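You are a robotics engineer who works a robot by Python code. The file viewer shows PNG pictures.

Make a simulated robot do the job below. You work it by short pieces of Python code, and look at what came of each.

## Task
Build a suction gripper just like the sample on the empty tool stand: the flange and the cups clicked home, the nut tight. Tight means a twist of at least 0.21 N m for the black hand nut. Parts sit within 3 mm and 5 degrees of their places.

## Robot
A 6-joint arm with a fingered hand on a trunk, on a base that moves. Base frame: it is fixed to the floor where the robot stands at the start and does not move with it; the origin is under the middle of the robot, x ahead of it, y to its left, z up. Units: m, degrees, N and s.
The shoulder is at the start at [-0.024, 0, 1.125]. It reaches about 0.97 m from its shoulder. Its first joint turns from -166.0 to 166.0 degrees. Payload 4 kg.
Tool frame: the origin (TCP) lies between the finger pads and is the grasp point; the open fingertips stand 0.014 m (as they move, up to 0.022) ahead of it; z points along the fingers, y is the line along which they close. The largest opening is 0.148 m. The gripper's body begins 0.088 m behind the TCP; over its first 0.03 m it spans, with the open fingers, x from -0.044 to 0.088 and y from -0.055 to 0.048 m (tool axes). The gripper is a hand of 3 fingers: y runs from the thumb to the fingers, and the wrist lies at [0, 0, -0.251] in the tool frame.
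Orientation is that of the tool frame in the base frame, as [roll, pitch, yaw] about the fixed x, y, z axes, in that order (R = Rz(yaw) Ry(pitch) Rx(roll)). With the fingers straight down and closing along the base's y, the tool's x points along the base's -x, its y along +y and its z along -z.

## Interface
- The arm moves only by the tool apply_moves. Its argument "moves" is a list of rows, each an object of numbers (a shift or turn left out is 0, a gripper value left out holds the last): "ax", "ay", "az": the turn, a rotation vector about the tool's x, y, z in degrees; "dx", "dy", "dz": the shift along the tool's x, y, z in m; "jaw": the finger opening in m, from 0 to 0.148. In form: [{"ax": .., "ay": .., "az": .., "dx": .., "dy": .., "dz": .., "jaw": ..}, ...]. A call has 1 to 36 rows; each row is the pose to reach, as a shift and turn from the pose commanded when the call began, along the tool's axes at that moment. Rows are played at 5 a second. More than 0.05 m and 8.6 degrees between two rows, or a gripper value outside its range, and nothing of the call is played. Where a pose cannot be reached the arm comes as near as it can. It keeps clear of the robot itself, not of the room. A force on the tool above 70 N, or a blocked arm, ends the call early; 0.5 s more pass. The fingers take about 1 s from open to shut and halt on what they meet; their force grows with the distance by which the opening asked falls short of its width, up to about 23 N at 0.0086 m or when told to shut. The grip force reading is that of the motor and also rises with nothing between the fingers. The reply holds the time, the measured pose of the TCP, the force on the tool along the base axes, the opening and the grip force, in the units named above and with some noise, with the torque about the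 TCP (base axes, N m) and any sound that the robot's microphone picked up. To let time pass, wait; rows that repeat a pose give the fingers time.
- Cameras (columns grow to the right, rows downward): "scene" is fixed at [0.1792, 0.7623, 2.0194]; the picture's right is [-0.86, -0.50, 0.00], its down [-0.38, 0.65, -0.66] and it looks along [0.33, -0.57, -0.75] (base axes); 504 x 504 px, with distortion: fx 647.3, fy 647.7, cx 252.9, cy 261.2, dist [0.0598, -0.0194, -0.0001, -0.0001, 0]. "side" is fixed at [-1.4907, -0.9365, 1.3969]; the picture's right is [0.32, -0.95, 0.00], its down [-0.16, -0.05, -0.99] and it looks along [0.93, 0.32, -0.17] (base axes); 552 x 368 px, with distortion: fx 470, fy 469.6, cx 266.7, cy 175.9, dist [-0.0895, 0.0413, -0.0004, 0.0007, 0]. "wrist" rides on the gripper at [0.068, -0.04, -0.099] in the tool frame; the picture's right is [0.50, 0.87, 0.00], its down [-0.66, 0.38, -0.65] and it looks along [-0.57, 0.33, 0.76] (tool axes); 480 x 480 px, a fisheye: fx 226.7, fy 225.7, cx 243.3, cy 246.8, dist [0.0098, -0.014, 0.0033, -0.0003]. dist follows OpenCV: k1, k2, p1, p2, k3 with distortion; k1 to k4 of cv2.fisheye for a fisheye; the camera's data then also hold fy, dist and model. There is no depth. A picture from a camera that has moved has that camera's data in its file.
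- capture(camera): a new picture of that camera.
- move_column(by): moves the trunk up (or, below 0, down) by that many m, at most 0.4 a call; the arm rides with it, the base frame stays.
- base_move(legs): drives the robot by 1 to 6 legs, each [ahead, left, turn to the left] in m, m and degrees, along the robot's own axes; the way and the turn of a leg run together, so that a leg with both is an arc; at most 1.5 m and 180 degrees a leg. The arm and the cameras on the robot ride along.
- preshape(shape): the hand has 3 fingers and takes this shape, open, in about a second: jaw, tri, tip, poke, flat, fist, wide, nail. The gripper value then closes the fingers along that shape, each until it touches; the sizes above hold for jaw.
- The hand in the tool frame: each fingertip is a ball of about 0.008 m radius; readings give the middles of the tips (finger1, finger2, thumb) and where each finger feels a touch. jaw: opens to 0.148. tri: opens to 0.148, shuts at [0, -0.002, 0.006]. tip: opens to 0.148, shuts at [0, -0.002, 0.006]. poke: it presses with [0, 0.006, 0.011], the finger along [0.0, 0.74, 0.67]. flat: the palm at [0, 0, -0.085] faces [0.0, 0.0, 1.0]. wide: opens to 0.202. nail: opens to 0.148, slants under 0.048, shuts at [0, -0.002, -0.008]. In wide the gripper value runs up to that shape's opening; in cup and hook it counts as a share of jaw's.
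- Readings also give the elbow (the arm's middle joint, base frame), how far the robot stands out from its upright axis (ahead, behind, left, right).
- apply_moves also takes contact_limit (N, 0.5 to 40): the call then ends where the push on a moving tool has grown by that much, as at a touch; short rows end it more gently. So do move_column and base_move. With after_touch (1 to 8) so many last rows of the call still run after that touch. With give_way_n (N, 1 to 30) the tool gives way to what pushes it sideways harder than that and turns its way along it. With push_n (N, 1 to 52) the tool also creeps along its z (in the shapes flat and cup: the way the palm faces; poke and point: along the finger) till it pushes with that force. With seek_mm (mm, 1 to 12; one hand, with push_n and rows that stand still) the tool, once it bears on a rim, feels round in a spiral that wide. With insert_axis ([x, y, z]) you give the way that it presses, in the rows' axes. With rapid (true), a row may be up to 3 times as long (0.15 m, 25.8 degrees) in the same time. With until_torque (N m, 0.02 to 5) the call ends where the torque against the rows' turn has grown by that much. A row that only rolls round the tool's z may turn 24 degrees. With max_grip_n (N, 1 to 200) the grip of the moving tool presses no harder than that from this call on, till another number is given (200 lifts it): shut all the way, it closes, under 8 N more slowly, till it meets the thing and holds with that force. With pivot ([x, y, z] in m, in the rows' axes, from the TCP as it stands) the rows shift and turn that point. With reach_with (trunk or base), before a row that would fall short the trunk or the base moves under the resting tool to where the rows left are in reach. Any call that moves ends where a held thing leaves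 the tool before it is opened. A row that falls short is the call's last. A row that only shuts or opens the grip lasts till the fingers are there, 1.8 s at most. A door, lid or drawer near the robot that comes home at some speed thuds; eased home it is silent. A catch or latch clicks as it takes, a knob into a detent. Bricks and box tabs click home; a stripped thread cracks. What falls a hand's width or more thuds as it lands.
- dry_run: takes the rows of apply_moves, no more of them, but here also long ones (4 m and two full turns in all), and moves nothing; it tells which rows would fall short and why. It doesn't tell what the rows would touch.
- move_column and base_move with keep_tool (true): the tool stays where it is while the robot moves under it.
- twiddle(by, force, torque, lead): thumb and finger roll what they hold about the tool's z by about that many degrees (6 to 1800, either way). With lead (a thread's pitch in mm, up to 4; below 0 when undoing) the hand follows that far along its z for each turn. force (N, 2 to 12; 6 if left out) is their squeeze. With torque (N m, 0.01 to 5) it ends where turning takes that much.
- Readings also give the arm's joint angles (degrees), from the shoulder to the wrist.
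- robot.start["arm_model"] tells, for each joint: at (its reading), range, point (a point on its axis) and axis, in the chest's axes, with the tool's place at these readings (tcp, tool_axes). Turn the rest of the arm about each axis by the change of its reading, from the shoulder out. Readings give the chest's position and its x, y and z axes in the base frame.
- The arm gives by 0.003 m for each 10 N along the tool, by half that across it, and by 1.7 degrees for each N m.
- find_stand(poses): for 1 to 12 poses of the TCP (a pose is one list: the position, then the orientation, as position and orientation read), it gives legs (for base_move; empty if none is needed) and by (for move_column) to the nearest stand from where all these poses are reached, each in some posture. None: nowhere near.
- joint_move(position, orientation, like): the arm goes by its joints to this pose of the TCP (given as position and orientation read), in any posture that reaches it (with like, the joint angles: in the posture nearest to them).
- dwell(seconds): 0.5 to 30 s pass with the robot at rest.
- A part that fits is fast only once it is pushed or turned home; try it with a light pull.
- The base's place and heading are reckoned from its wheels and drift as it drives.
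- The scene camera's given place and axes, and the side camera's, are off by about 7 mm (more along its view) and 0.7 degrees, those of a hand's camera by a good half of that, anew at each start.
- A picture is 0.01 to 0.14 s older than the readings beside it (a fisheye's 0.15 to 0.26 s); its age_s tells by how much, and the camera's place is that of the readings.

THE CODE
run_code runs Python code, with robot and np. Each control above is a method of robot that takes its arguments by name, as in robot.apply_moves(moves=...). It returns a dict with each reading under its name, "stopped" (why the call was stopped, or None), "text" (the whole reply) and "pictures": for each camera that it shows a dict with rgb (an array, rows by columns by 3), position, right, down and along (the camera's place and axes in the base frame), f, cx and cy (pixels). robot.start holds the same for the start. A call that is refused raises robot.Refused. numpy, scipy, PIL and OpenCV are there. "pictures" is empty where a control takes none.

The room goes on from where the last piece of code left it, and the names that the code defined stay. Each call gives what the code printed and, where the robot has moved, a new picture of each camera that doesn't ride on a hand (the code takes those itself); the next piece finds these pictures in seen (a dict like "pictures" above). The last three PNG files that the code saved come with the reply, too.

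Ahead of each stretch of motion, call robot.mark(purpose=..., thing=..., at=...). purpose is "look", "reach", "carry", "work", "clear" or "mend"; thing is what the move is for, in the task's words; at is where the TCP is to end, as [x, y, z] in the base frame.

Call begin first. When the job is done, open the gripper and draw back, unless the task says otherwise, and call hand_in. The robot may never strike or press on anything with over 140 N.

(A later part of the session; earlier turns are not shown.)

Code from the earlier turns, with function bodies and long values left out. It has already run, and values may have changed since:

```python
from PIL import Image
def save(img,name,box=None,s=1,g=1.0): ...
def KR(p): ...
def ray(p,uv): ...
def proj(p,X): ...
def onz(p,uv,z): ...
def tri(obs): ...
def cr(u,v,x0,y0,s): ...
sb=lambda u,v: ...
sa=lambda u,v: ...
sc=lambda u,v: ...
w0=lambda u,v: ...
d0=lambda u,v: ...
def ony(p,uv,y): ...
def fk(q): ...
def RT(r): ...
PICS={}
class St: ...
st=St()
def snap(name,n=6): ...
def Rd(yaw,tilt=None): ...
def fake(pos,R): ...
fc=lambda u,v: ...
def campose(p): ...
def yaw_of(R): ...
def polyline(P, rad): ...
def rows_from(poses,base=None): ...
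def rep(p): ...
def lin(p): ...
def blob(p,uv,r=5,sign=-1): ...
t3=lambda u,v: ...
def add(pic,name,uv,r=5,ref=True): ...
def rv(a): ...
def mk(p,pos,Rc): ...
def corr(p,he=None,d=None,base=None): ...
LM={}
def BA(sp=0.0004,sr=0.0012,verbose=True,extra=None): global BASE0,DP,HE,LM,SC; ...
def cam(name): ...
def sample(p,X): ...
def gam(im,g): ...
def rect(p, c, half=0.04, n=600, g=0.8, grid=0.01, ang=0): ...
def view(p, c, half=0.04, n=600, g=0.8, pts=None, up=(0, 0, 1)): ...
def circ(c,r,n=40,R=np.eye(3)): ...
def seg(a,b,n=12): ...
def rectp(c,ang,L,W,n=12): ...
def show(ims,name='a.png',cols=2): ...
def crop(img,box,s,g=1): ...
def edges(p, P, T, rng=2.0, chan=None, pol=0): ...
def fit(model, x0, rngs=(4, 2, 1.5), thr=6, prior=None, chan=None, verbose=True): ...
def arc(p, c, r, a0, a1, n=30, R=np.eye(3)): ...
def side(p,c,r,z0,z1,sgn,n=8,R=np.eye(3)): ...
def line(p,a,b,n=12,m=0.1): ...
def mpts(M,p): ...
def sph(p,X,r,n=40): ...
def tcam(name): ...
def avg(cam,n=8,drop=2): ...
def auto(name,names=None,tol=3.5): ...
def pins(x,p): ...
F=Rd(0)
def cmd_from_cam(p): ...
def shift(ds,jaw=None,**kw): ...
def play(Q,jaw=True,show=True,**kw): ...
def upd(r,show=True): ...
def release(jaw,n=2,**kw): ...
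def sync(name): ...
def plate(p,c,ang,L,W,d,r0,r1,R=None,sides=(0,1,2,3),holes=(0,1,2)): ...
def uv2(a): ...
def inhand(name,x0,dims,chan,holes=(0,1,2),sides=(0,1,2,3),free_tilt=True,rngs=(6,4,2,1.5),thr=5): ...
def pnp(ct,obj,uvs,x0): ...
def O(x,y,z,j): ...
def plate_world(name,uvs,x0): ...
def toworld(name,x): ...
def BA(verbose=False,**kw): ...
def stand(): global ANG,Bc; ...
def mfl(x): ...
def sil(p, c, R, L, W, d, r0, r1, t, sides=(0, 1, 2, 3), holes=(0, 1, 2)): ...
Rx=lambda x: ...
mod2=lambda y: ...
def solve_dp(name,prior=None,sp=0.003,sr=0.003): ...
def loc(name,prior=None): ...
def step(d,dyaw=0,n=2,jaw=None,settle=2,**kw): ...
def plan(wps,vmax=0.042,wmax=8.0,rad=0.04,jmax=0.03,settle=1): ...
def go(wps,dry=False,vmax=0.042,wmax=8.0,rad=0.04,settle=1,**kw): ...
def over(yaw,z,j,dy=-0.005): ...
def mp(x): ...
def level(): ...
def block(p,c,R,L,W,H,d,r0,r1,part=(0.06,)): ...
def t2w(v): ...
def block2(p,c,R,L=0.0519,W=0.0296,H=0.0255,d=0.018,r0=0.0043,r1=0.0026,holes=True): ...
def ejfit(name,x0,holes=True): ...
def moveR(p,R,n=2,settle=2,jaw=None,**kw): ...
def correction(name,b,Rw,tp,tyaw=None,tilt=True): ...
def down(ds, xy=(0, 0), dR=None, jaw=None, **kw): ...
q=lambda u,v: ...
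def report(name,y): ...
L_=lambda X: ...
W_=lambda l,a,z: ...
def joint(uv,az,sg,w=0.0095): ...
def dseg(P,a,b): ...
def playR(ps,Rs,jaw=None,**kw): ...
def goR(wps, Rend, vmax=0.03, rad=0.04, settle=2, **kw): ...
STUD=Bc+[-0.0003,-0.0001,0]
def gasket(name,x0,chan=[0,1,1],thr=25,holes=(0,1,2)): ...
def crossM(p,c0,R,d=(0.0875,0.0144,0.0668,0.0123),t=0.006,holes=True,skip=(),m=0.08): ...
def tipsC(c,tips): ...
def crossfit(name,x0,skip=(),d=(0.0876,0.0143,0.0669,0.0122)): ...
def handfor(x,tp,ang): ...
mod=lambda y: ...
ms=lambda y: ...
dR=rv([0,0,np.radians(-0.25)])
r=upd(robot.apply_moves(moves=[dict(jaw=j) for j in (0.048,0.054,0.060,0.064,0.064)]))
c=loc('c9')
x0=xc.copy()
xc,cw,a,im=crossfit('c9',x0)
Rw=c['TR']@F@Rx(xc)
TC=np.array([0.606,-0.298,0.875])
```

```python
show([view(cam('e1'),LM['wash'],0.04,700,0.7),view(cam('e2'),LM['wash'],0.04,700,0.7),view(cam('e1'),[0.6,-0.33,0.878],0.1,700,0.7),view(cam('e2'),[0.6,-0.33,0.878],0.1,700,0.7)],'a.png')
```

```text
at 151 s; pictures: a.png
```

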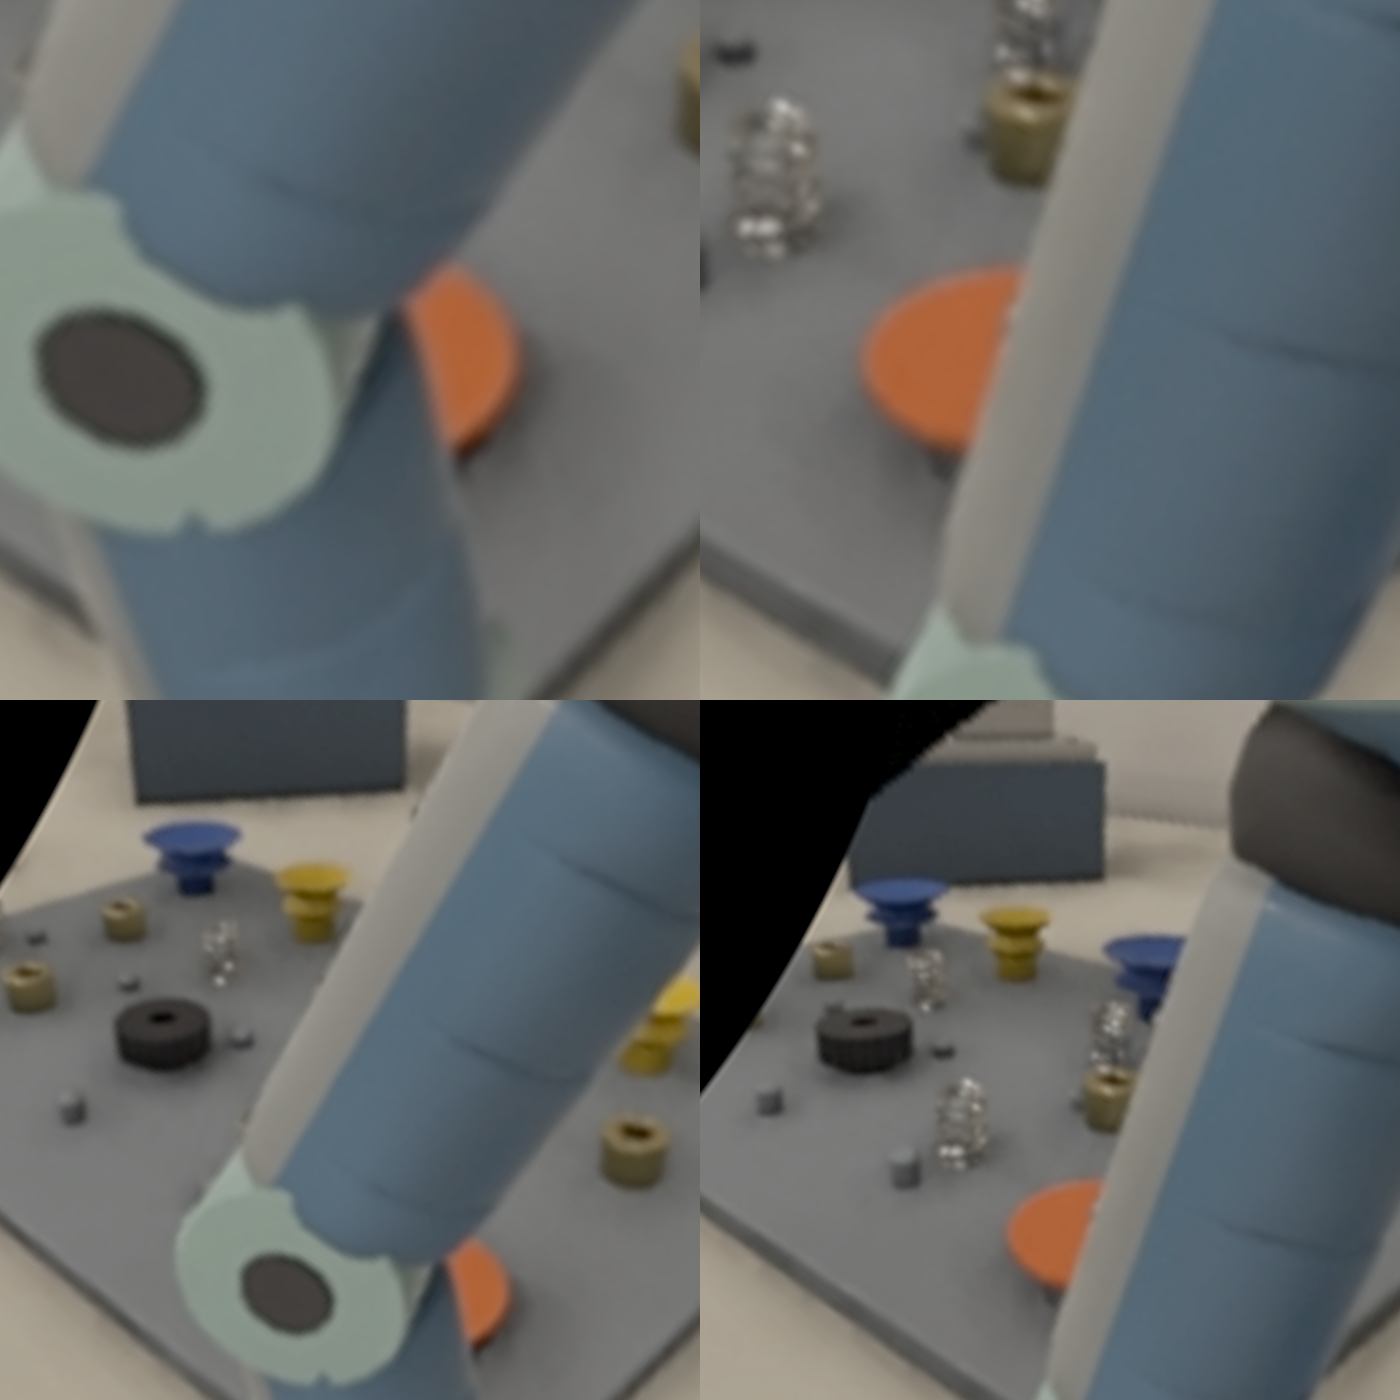

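```python
ims=[crop(PICS[n]['rgb'],(240,150,480,400),3,0.8) for n in ('c1','c9','c8','g21')]
show(ims,'a.png')
for n in ('c1','c9','c8','g21'): print(n,PICS[n]['tips'][0])
```

```text
c1 [0.0701 0.0415 0.0064]
c9 [0.0349 0.0199 0.0058]
c8 [0.0251 0.0142 0.006 ]
g21 [ 0.0265  0.0161 -0.0078]
at 151 s; pictures: a.png
```

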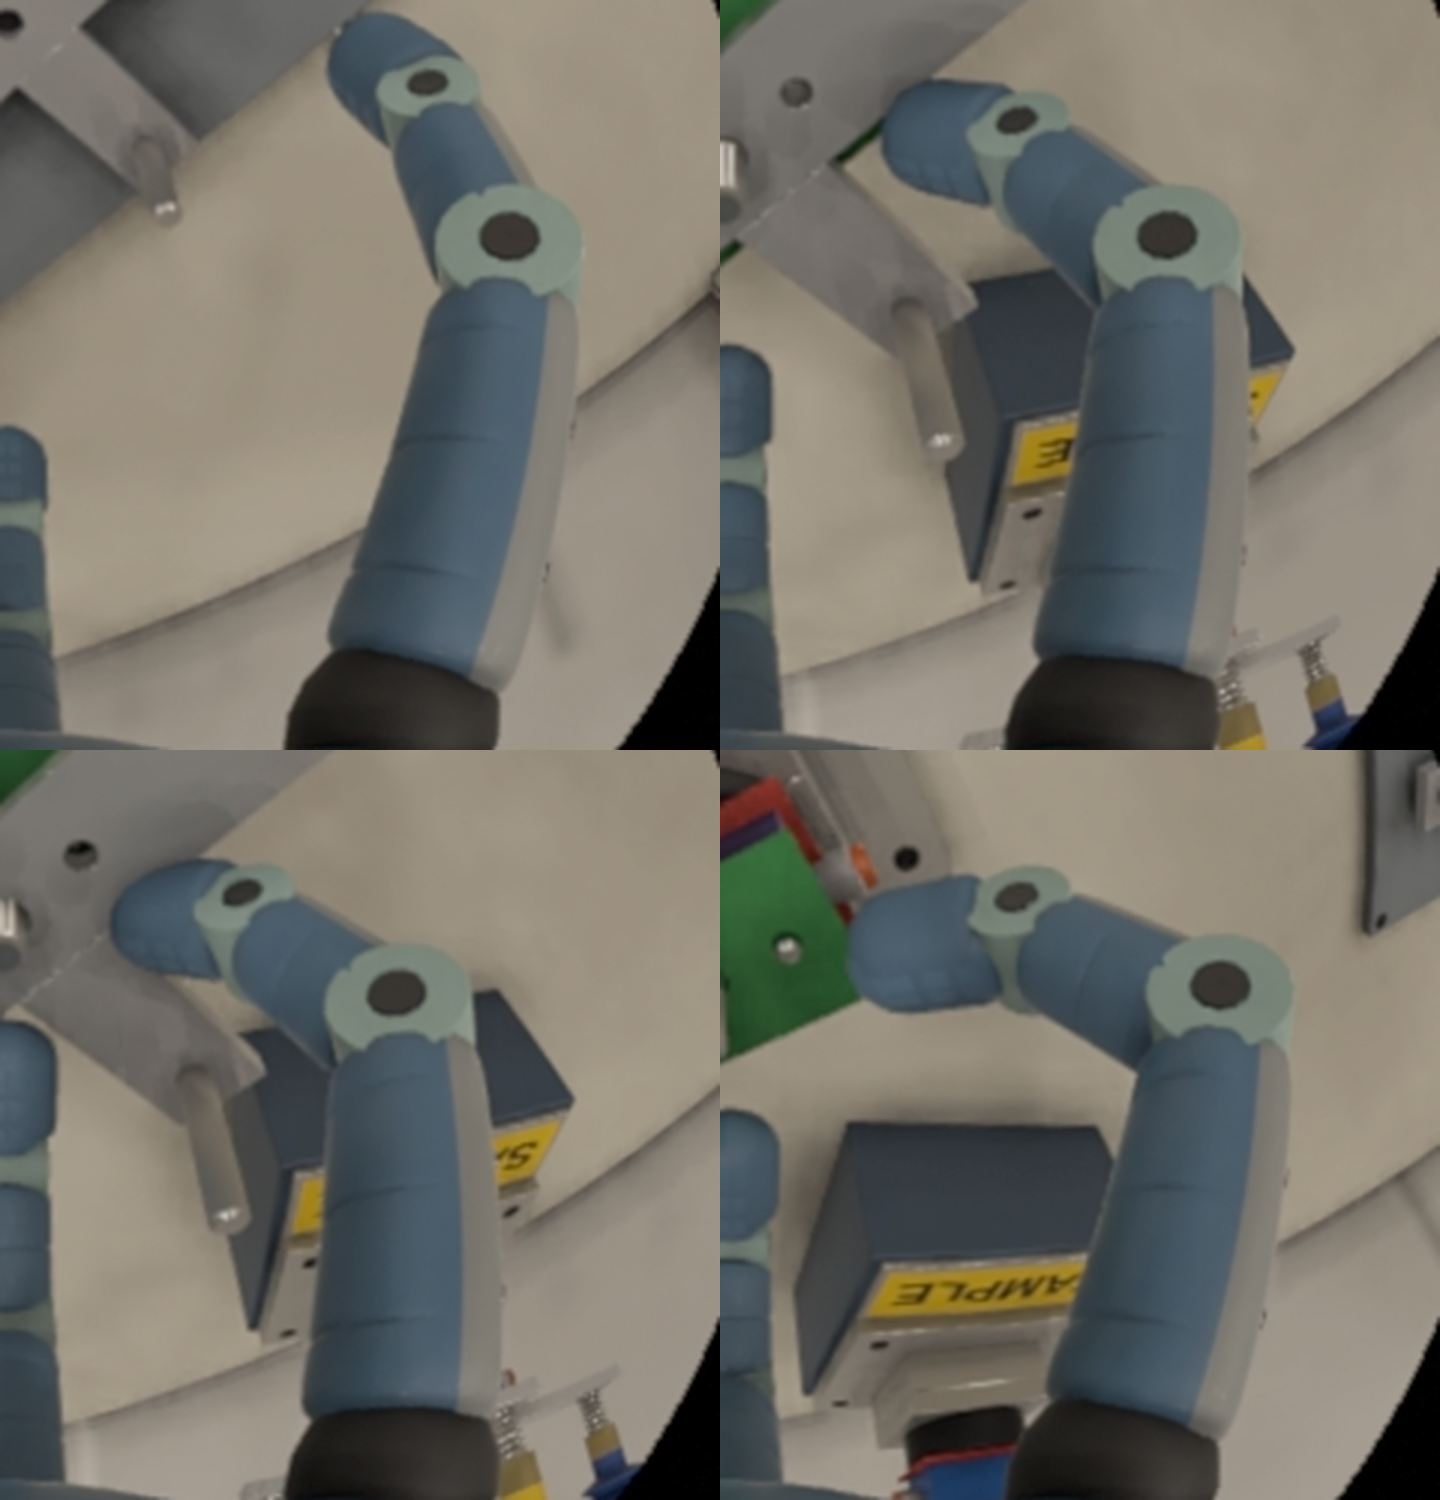

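```python
er=np.array([np.cos(np.radians(30)),-np.sin(np.radians(30)),0]); en=np.array([0.5,0.866,0])  # F frame
def onplane(ct,uv,off):
    d=ray(ct,uv); t=(off-ct['position']@en)/(d@en); X=ct['position']+d*t; return round(X@er*1e3,1),round(X[2]*1e3,1)
for n,pts in (('c1',[(427,82),(509,236)]),('c9',[(1016-720,120),(1166-720,235)]),('c8',[(242,892-750),(395,993-750)]),('g21',[(1016-720,897-750),(1220-720,985-750)])):
    ct=tcam(n); t=PICS[n]['tips'][0]
    print(n,'tip',round(np.hypot(t[0],t[1])*1e3,1),-t[2]*1e3,[onplane(ct,cr(*q,240,150,3),0.009) for q in pts])
```

```text
c1 tip 81.5 -6.4 [(np.float64(74.4), np.float64(16.8)), (np.float64(67.5), np.float64(49.5))]
c9 tip 40.2 -5.8 [(np.float64(53.9), np.float64(12.5)), (np.float64(61.2), np.float64(45.5))]
c8 tip 28.8 -6.0 [(np.float64(45.0), np.float64(12.2)), (np.float64(55.4), np.float64(43.4))]
g21 tip 31.0 7.8 [(np.float64(51.5), np.float64(18.8)), (np.float64(66.7), np.float64(48.8))]
at 151 s; pictures: none, as the robot has not moved
```

```python
W0=LM['wash'].copy()
wps=[(np.r_[st.cmd[0][:2],1.045],98,0.064),(np.r_[0.59,-0.18,1.03],104,0.058),(np.r_[W0[:2]+[0.003,0.012],0.96],110,0.052),(np.r_[W0[:2],0.908],110,0.052)]
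Q=plan(wps,rad=0.035,settle=3); d=robot.dry_run(moves=rows_from([(q[:3],Rd(q[3]),q[4]) for q in Q])); print(len(Q),d['text']); print(Q[:6])
assert 'every row is in reach' in d['text']
robot.mark(purpose='reach',thing='orange washer',at=[float(W0[0]),float(W0[1]),0.883])
r=play(Q)
p=snap('a1'); c=loc('a1'); save(p['rgb'],'a.png',s=2,g=0.8)
```

```text
17 every row is in reach
fingertips at the last pose, as now bent (base frame): [[0.538, -0.365, 0.902], [0.562, -0.431, 0.902], [0.494, -0.418, 0.902]]
[[  0.6339  -0.0296   0.984   97.392    0.064 ]
 [  0.6334  -0.0316   1.0246  97.8784   0.0639]
 [  0.6241  -0.0633   1.0416  99.344    0.0627]
 [  0.6127  -0.1022   1.0378 100.8973   0.0611]
 [  0.6013  -0.1412   1.0339 102.4507   0.0595]
 [  0.5902  -0.1799   1.0281 103.9016   0.0581]]
clock 154.6 | positi [0.5312, -0.403, 0.9086] | orient [-179.8, 0.0, 110.0] | force [-0.3, 0.8, -0.3] | moment [0.0, 0.0, 0.0] | grippe 0.0515 | finger 0.0
    {'mean force': [0.21, -0.43, -0.03]}
loc a1 ['T2'] maxres 0.00 DP [0.7 0.9 0.5] sd [2.39 1.23 1.59] TP [ 0.531  -0.4023  0.9081] rpy [-179.79   -0.01  110.06]
at 155 s; pictures: scene, side, a.png
```

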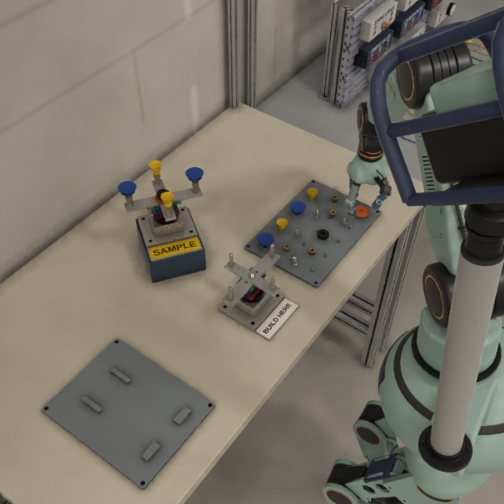

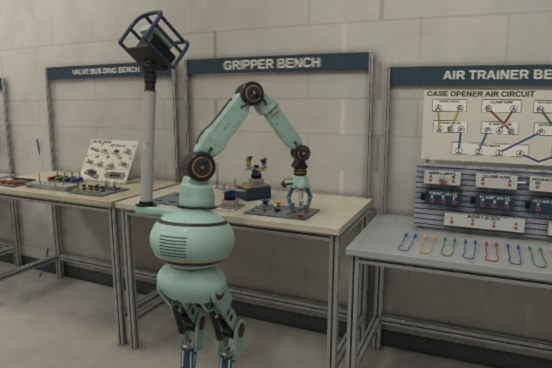

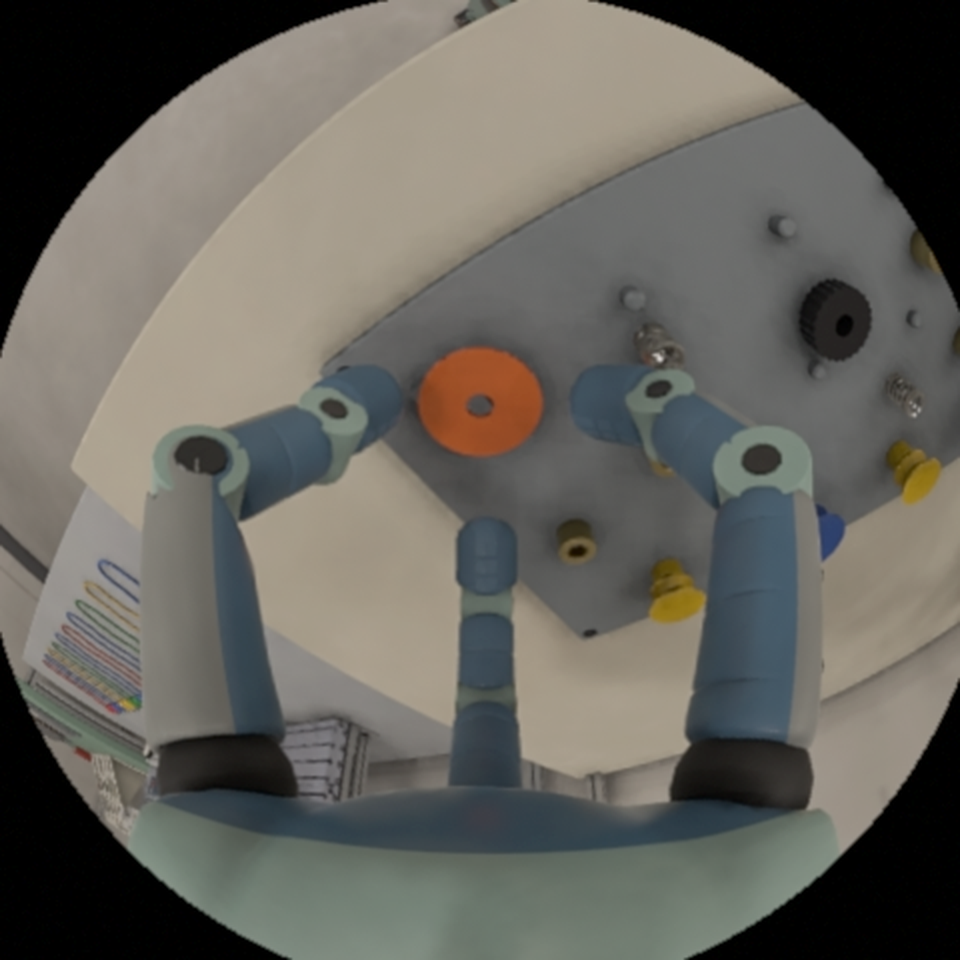

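```python
def disc(p,c0,r,rh,t,R=np.eye(3),hole=True):
    c0=np.array(c0,float); n=R[:,2]
    M=[arc(p,c0,r,100,260,24,R),arc(p,c0-n*t,r,-80,80,24,R)]
    if hole: M+=[arc(p,c0,rh,-70,70,12,R),arc(p,c0-n*t,rh,115,245,12,R)]
    return M
cw1=cam('w1'); RC=[1,0,-1]
mod=lambda y:disc(c,y[:3],y[3],y[4],y[5])+disc(cw1,y[:3]+np.r_[y[6:8],0],y[3],y[4],y[5],hole=False)
y=fit(mod,[*W0,0.0205,0.0046,0.002,0,0],rngs=(3,2,1.5),chan=RC,thr=10,prior=lambda y:np.r_[(y[5]-0.002)/0.0003,y[6:8]/0.001]); print((y*1e3).round(2))
show([view(c,y[:3],0.035,700,0.7,mpts(mod(y),c)),view(cw1,y[:3],0.035,700,0.7,mpts(mod(y),cw1)),view(c,LM['T3'],0.02,700,0.7,circ(LM['T3'],0.0036)),view(c,LM['sl1'],0.02,700,0.7,circ(LM['sl1'],0.004))]); yw=y
print('hand - washer',(c['TP']-y[:3])*1e3, st.r['fingertips'])
```

```text
fit n 123 med|r| 0.09 inl 0.98 [ 0.5271 -0.4019  0.8799  0.0199  0.0043  0.001   0.0017 -0.001 ]
[ 527.11 -401.93  879.9    19.91    4.28    1.      1.69   -0.96]
hand - washer [ 3.859  -0.3719 28.2324] [[0.029, 0.0173, 0.0066], [-0.0292, 0.0179, 0.0063], [-0.0009, -0.034, 0.0057]]
at 155 s; pictures: a.png
```

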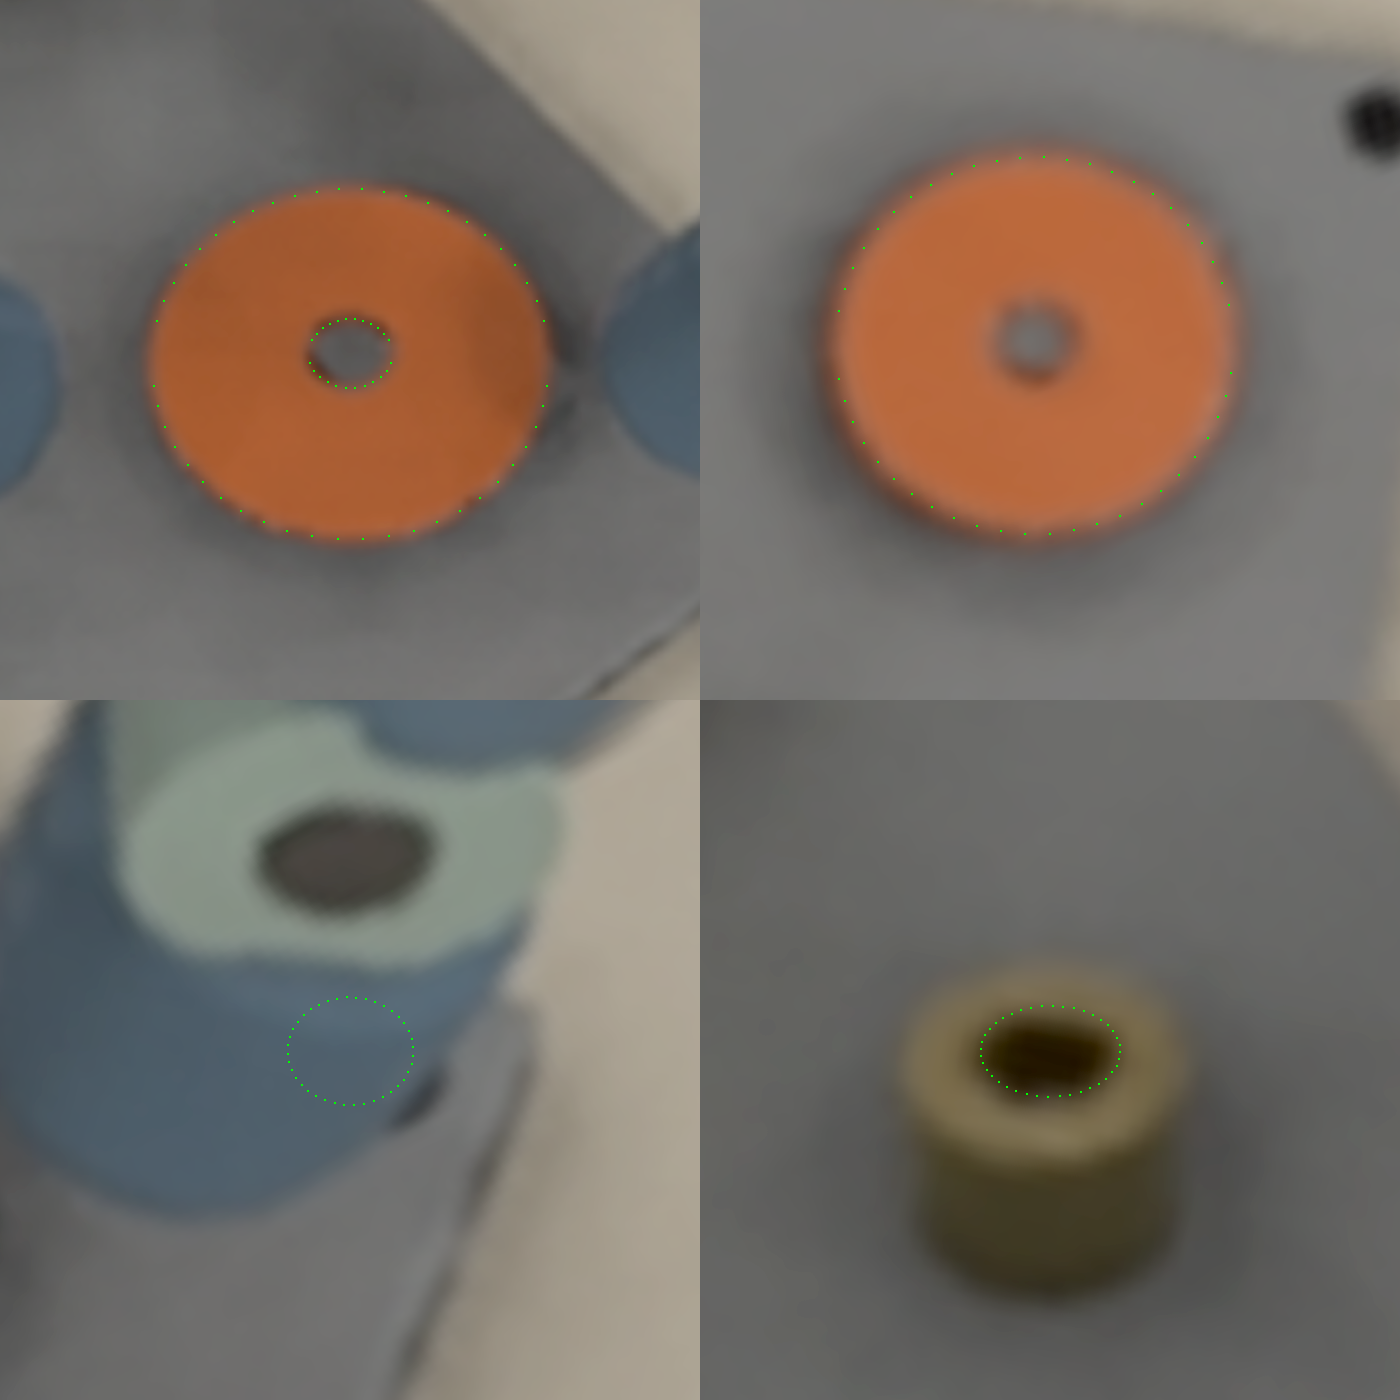

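```python
p0,R0=st.cmd
ds=[0.006,0.012,0.017,0.020,0.022,0.023,0.024,0.025,0.026,0.027,0.028]
k=np.minimum(1,np.array(ds)/0.017)
ps=[p0+np.array([-0.0036*a,0.0002*a,-d]) for a,d in zip(k,ds)]
r=playR(ps,[R0]*len(ps),contact_limit=2)
if r['stopped']: st.cmd=(np.r_[ps[-1][:2],r['position'][2]],R0)
p=snap('a2'); c=loc('a2',DP['a1'])
def washfit(name,x0,r=0.020,tilt=False,hole=True):
    ct=tcam(name); mod=lambda y:disc(ct,y[:3],r,0.0044,0.0015,rv([y[3],y[4],0]),hole)
    y=fit(mod,x0[:5],rngs=(4,2,1.5),chan=RC,thr=10,prior=lambda y:y[3:5]/(0.1 if tilt else 0.0005)); cw,a=toworld(name,np.r_[y[:3],0])
    print('in hand',(y[:3]*1e3).round(2),np.degrees(y[3:5]).round(1),'world',cw)
    return y,cw,view(ct,y[:3],0.04,800,0.7,mpts(mod(y),ct))
xw,cw,im=washfit('a2',[0,0,-0.004,0,0]); Image.fromarray(im).save('a.png'); print(r['fingertips'])
```

```text
clock 157.4 | positi [0.528, -0.4041, 0.8842] | orient [-179.8, 0.0, 110.0] | force [0.1, -0.7, 0.6] | moment [0.0, 0.0, 0.02] | grippe 0.0516 | finger 0.1
    {'touch': [[0.0293, 0.0161, 0.0153], None, None]}
   STOP: stopped in row 11: the force on the tool changed by as much as was asked; the commanded pose now lies on the row's line, as far along as the tool got
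loc a2 ['T2'] maxres 0.00 DP [0.6 1.1 0.1] sd [2.48 1.24 1.35] TP [ 0.528 -0.403  0.882] rpy [-179.81    0.01  110.07]
fit n 74 med|r| 0.1 inl 1.0 [ 0.0002 -0.0004 -0.0034 -0.      0.    ]
in hand [ 0.16 -0.42 -3.36] [-0.  0.] world [ 0.5283 -0.4027  0.8786]
[[0.029, 0.0173, 0.0066], [-0.0292, 0.0179, 0.0063], [-0.0009, -0.034, 0.0057]]
at 157 s; pictures: scene, side, a.png
```

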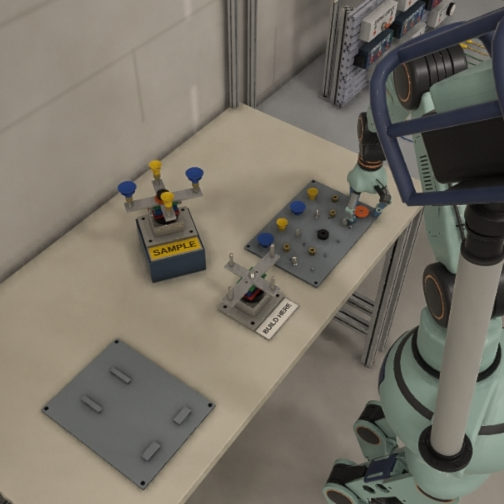

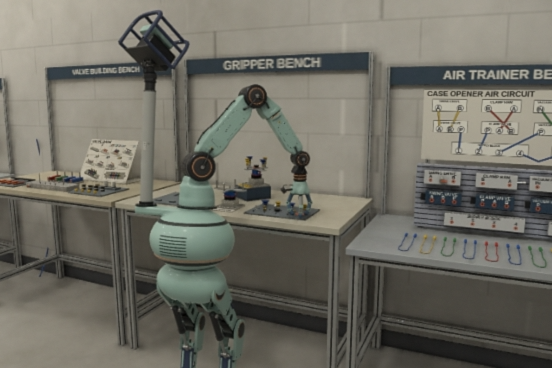

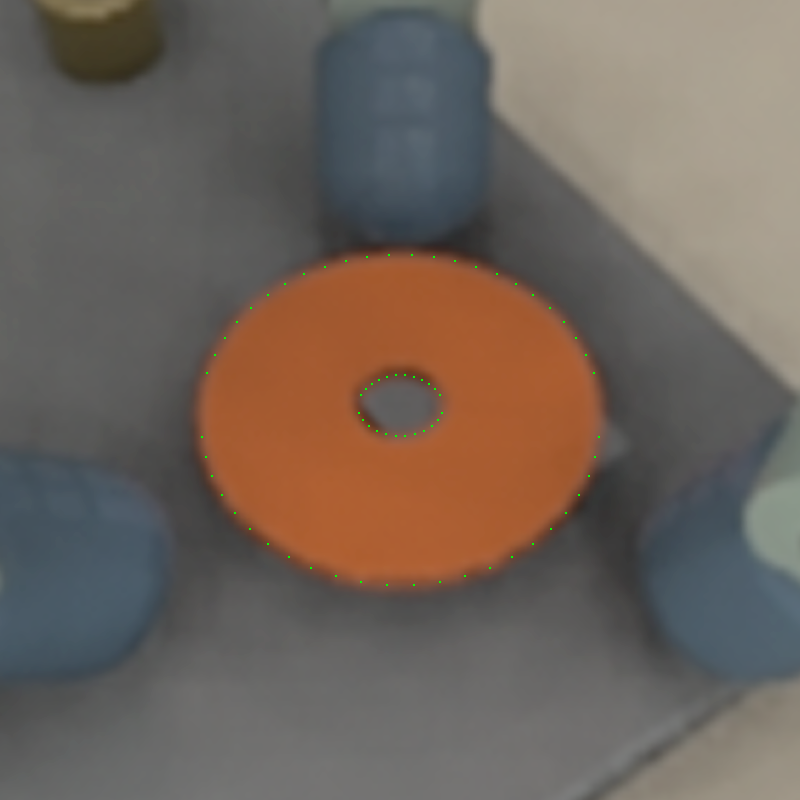

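```python
ct=tcam('a2'); _=view(ct,xw[:3],0.04,800,0.7); bk=view.back
for q in [(631,446),(608,424),(607,465),(361,408),(378,430)]:
    X=onz(ct,bk(*q),xw[2]-0.002); print(q,(X*1e3).round(1),'r',np.hypot(*X[:2]).round(4),'az world',(np.degrees(np.arctan2(X[1],X[0]))+110)%360)
Image.fromarray(rect(ct,[0,0,xw[2]-0.002],0.04,900,0.55,grid=0.01,ang=-110-6.25)).save('a.png')
```

```text
(631, 446) [-7.6 21.6 -5.4] r 0.0229 az world 219.39113142816433
(608, 424) [-8.9 18.5 -5.4] r 0.0206 az world 225.74651886240179
(607, 465) [-4.3 20.5 -5.4] r 0.021 az world 211.95947139479966
(361, 408) [ 1.7 -4.  -5.4] r 0.0044 az world 43.49125230096351
(378, 430) [ 3.3 -1.1 -5.4] r 0.0034 az world 90.8425766871869
at 157 s; pictures: a.png
```

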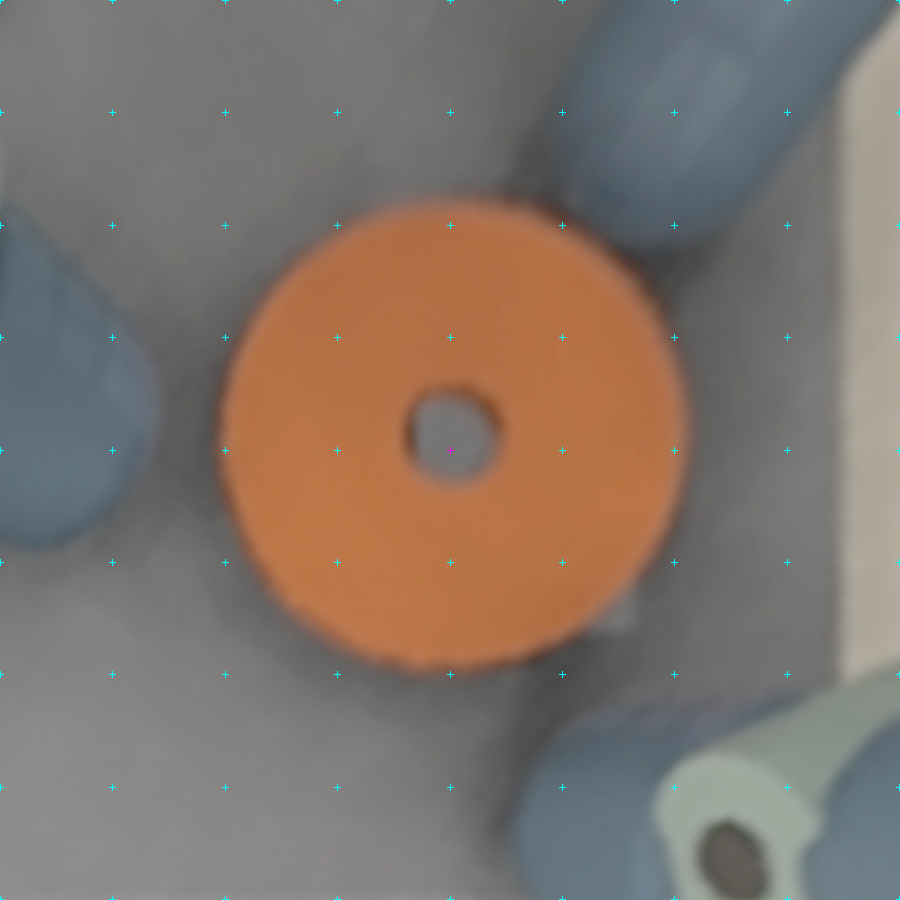

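```python
r=upd(robot.apply_moves(moves=[dict(jaw=j) for j in (0.048,0.045,0.042,0.039,0.036,0.033,0.033,0.033)],max_grip_n=5)); st.jaw=0.033
print(r['fingertips'])
p=snap('a3'); c=loc('a3',DP['a2'])
xw,cw,im=washfit('a3',xw,tilt=True); Image.fromarray(im).save('a.png')
```

```text
clock 159.5 | positi [0.528, -0.4041, 0.8841] | orient [-179.8, 0.0, 110.0] | force [0.4, 0.3, 0.6] | moment [-0.01, 0.01, 0.01] | grippe 0.0388 | finger 5.2
    {'mean force': [0.14, 0.09, 0.21], 'touch': [[0.0175, 0.0084, 0.0045], [-0.016, 0.0101, 0.0053], [0.0003, -0.0199, 0.0046]]}
[[0.0217, 0.0127, 0.0053], [-0.0219, 0.0126, 0.0048], [0.0007, -0.0249, 0.0059]]
loc a3 ['T2'] maxres 0.00 DP [0.7 1.2 0.1] sd [2.48 1.24 1.35] TP [ 0.5281 -0.4029  0.8819] rpy [-179.79    0.03  110.07]
fit n 63 med|r| 0.12 inl 0.97 [-0.0001  0.0005 -0.003   0.0028  0.0067]
in hand [-0.1   0.5  -2.99] [0.2 0.4] world [ 0.5276 -0.4032  0.8789]
at 160 s; pictures: scene, side, a.png
```

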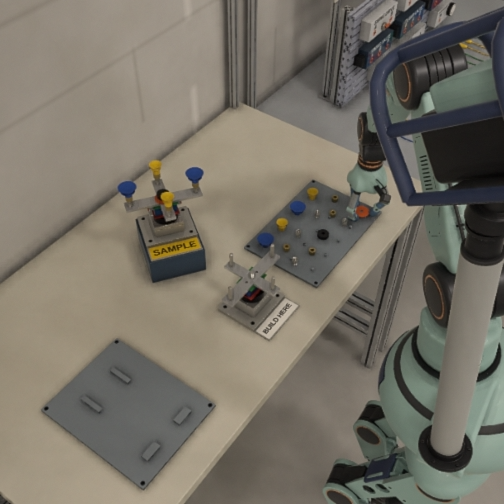

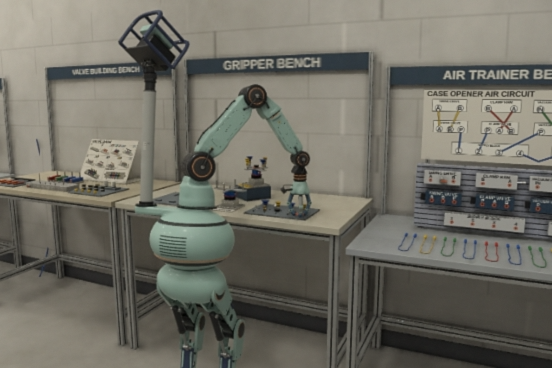

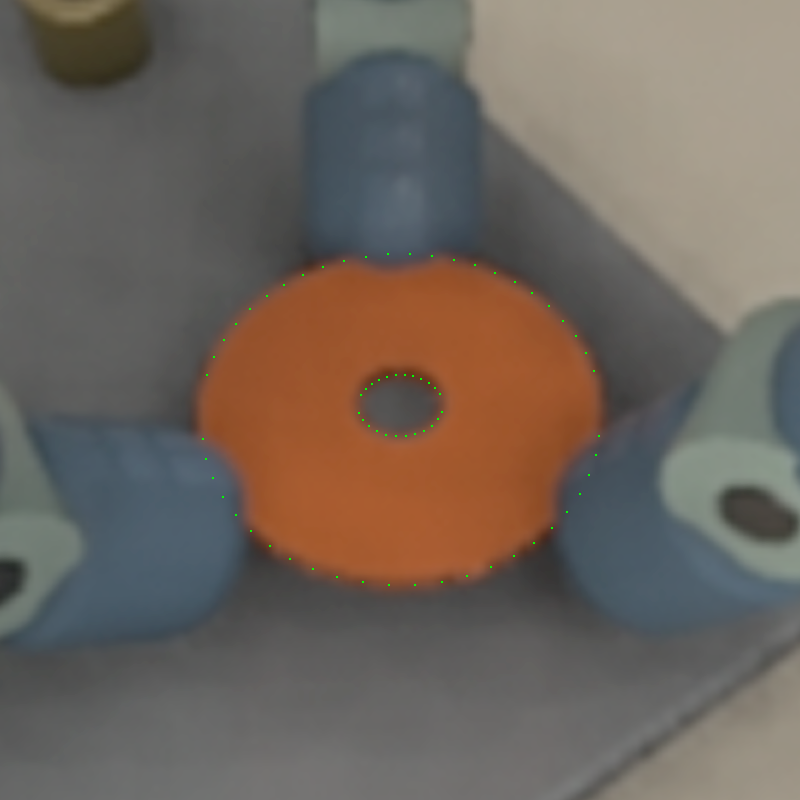

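```python
robot.mark(purpose='carry',thing='orange washer',at=[0.6253,-0.019,0.969])
p0=st.cmd[0].copy(); Rh=Rd(113.75); ph=np.array([*STUD[:2],0.978])-Rh@F@xw[:3]+[0.0005,-0.0005,0.001]
Q0=np.array([[*(p0+[0,0,d]),110,0.033] for d in (0.001,0.004,0.010)])
sv=st.cmd; st.cmd=(Q0[-1,:3],Rd(110))
Q=plan([(np.r_[p0[:2],0.95],110,0.033),(np.r_[0.58,-0.2,1.035],112,0.033),(np.r_[ph[:2],1.035],113.75,0.033),(ph,113.75,0.033)],vmax=0.032,rad=0.03,settle=3); st.cmd=sv
Q=np.vstack([Q0,Q]); print(len(Q)); print(Q[-12:])
r=play(Q,jaw=False)
p=snap('a4'); c=loc('a4')
xw,cw,im=washfit('a4',xw,tilt=True); Image.fromarray(im).save('a.png'); save(p['rgb'],'b.png',s=2,g=0.8); print('need',(STUD-cw)[:2]*1e3)
```

```text
24
[[  0.5845  -0.1824   1.0345 112.1705   0.033 ]
 [  0.5922  -0.1524   1.035  112.4604   0.033 ]
 [  0.5998  -0.1225   1.035  112.7502   0.033 ]
 [  0.6075  -0.0926   1.035  113.0401   0.033 ]
 [  0.6151  -0.0626   1.035  113.3299   0.033 ]
 [  0.6227  -0.033    1.0323 113.6167   0.033 ]
 [  0.6262  -0.0192   1.0073 113.75     0.033 ]
 [  0.6262  -0.0192   0.9894 113.75     0.033 ]
 [  0.6262  -0.0192   0.9826 113.75     0.033 ]
 [  0.6262  -0.0192   0.982  113.75     0.033 ]
 [  0.6262  -0.0192   0.982  113.75     0.033 ]
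 [  0.6262  -0.0192   0.982  113.75     0.033 ]]
clock 164.4 | positi [0.6286, -0.0191, 0.9818] | orient [-179.8, -0.2, 113.9] | force [0.0, 0.2, -0.2] | moment [-0.01, 0.01, -0.02] | grippe 0.0388 | finger 4.6
    {'mean force': [0.18, -0.23, -0.28], 'touch': [[0.0168, 0.0087, 0.0042], [-0.0166, 0.0101, 0.0058], [0.0006, -0.0197, 0.0053]]}
loc a4 ['Bb', 'Sa', 'T1', 'T4'] maxres 0.39 DP [-0.5  0.8 -0.3] sd [0.19 0.31 0.35] TP [ 0.6277 -0.0196  0.9794] rpy [179.94  -0.27 113.91]
fit n 64 med|r| 0.1 inl 0.92 [-0.0004  0.0002 -0.0036 -0.0021  0.0032]
in hand [-0.43  0.19 -3.58] [-0.1  0.2] world [ 0.6277 -0.02    0.9758]
need [-2.382   1.0118]
at 164 s; pictures: scene, side, a.png, b.png
```

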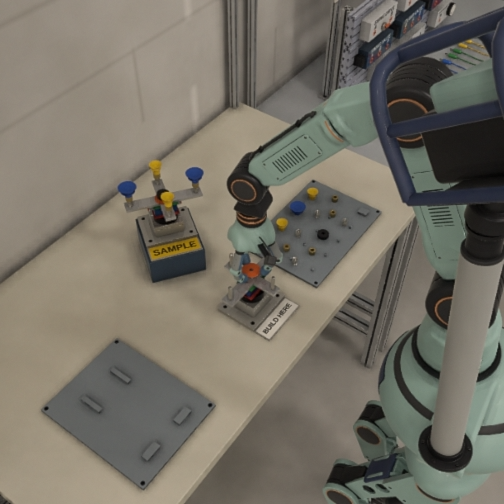

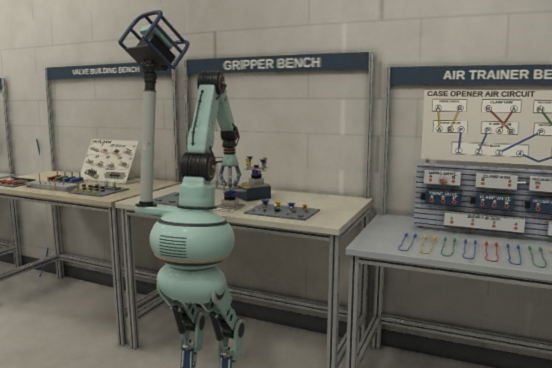

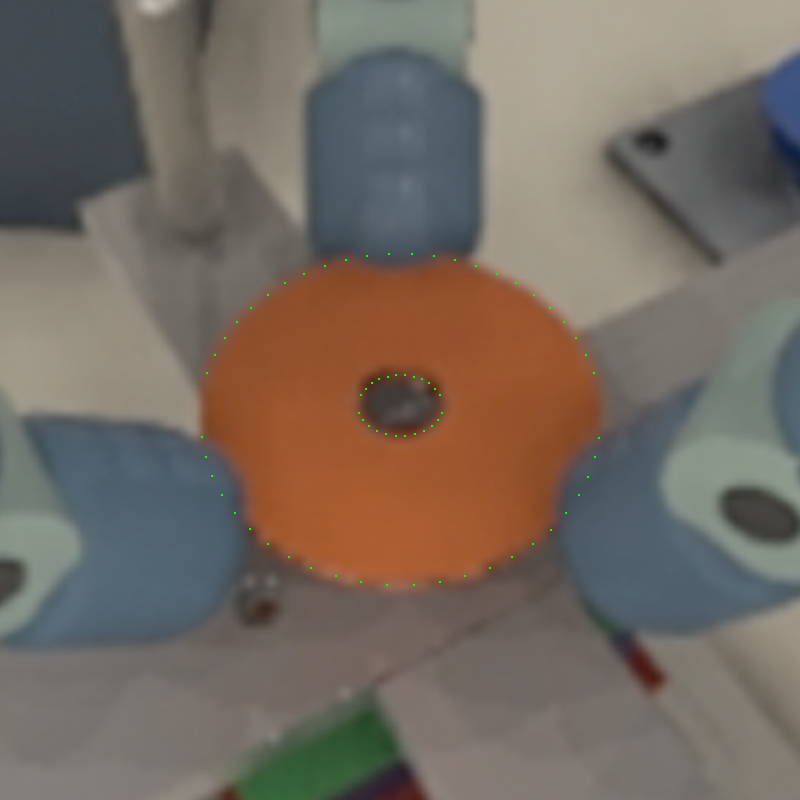

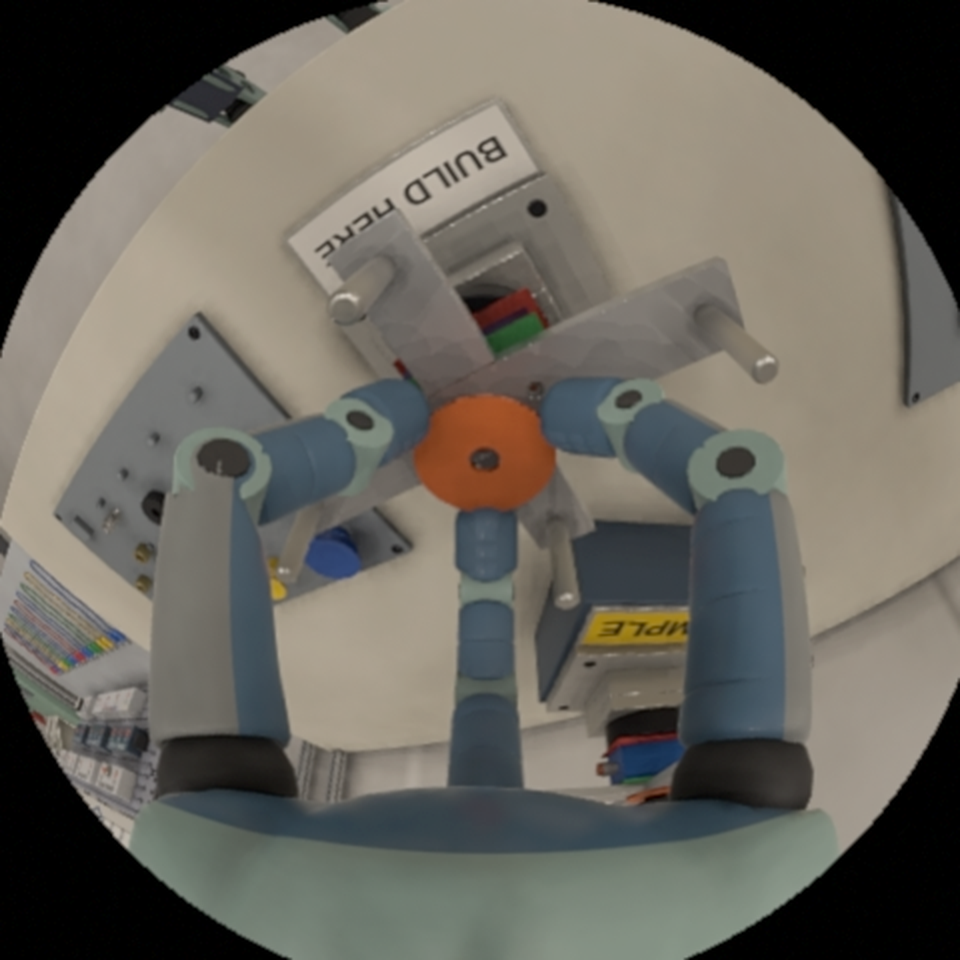

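```python
Dd=(0.0876,0.0143,0.0669,0.0122)
def crossworld(name,x0=None,z=0.9543):
    c=cam(name); mod=lambda y:crossM(c,[y[0],y[1],z],rv([0,0,y[2]]),d=Dd,holes=False)+[arc(c,np.array([y[0],y[1],z])+s*0.018*rv([0,0,y[2]])[:,0],0.0028,0,345,20) for s in (1,-1)]
    y=fit(mod,[*STUD[:2],np.radians(83.3)],rngs=(2,1.5),thr=4); print(name,'cross - stud mm',((y[:2]-STUD[:2])*1e3).round(2),np.degrees(y[2]).round(2))
    return y,view(c,[*STUD[:2],z],0.09,900,0.7,np.vstack([mpts(mod(y),c),circ([*STUD[:2],0.9707],0.0033)]))
y1,i1=crossworld('c9'); y2,i2=crossworld('a4'); show([i1,i2])
```

```text
fit n 124 med|r| 0.2 inl 0.8 [ 0.6252 -0.0186  1.4571]
c9 cross - stud mm [-0.08  0.38] 83.48
fit n 114 med|r| 0.41 inl 0.54 [ 0.6255 -0.0188  1.4499]
a4 cross - stud mm [0.21 0.17] 83.07
at 164 s; pictures: a.png
```

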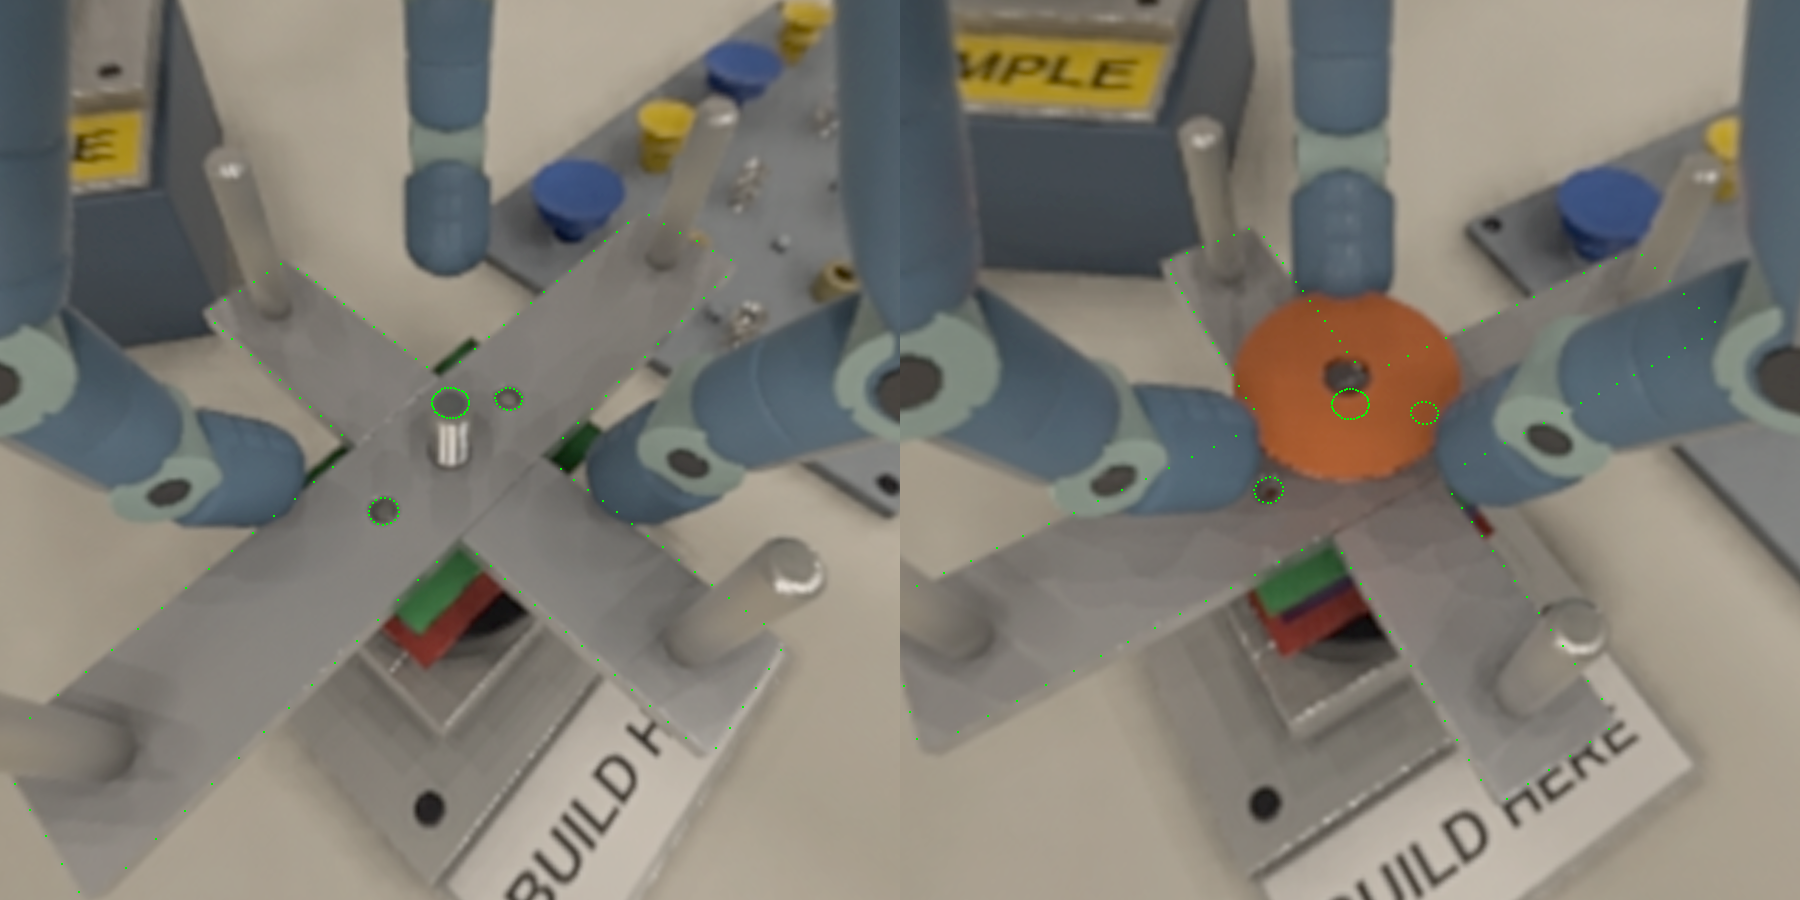

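```python
r=step([-0.0022,0.0009,-0.002],n=2,settle=3)
p=snap('a5'); c=loc('a5')
xw,cw,im=washfit('a5',xw,tilt=True); print('need',(STUD-cw)[:2]*1e3); y2,i2=crossworld('a5')
Image.fromarray(view(c,cw,0.012,700,0.7,np.vstack([circ([*STUD[:2],0.9707],0.0033),circ(cw,0.0044)]))).save('a.png')
```

```text
clock 165.5 | positi [0.6259, -0.0198, 0.9784] | orient [-179.7, -0.2, 113.9] | force [0.1, 0.4, 0.7] | moment [-0.03, -0.01, -0.02] | grippe 0.0388 | finger 4.7
    {'mean force': [-0.41, -0.01, 0.1], 'touch': [[0.0167, 0.0091, 0.0046], [-0.0165, 0.01, 0.0057], [0.0006, -0.0197, 0.005]]}
loc a5 ['Bb', 'Sa', 'T1', 'T4'] maxres 0.18 DP [ 0.3 -0.4  0.3] sd [0.19 0.27 0.33] TP [ 0.6258 -0.0191  0.9773] rpy [179.94  -0.17 113.92]
fit n 63 med|r| 0.11 inl 0.97 [-0.0005  0.0002 -0.0036 -0.0009  0.0048]
in hand [-0.5   0.18 -3.6 ] [-0.1  0.3] world [ 0.6258 -0.0196  0.9737]
need [-0.516   0.5707]
fit n 99 med|r| 0.38 inl 0.58 [ 0.6254 -0.0187  1.4493]
a5 cross - stud mm [0.12 0.29] 83.04
at 166 s; pictures: scene, side, a.png
```

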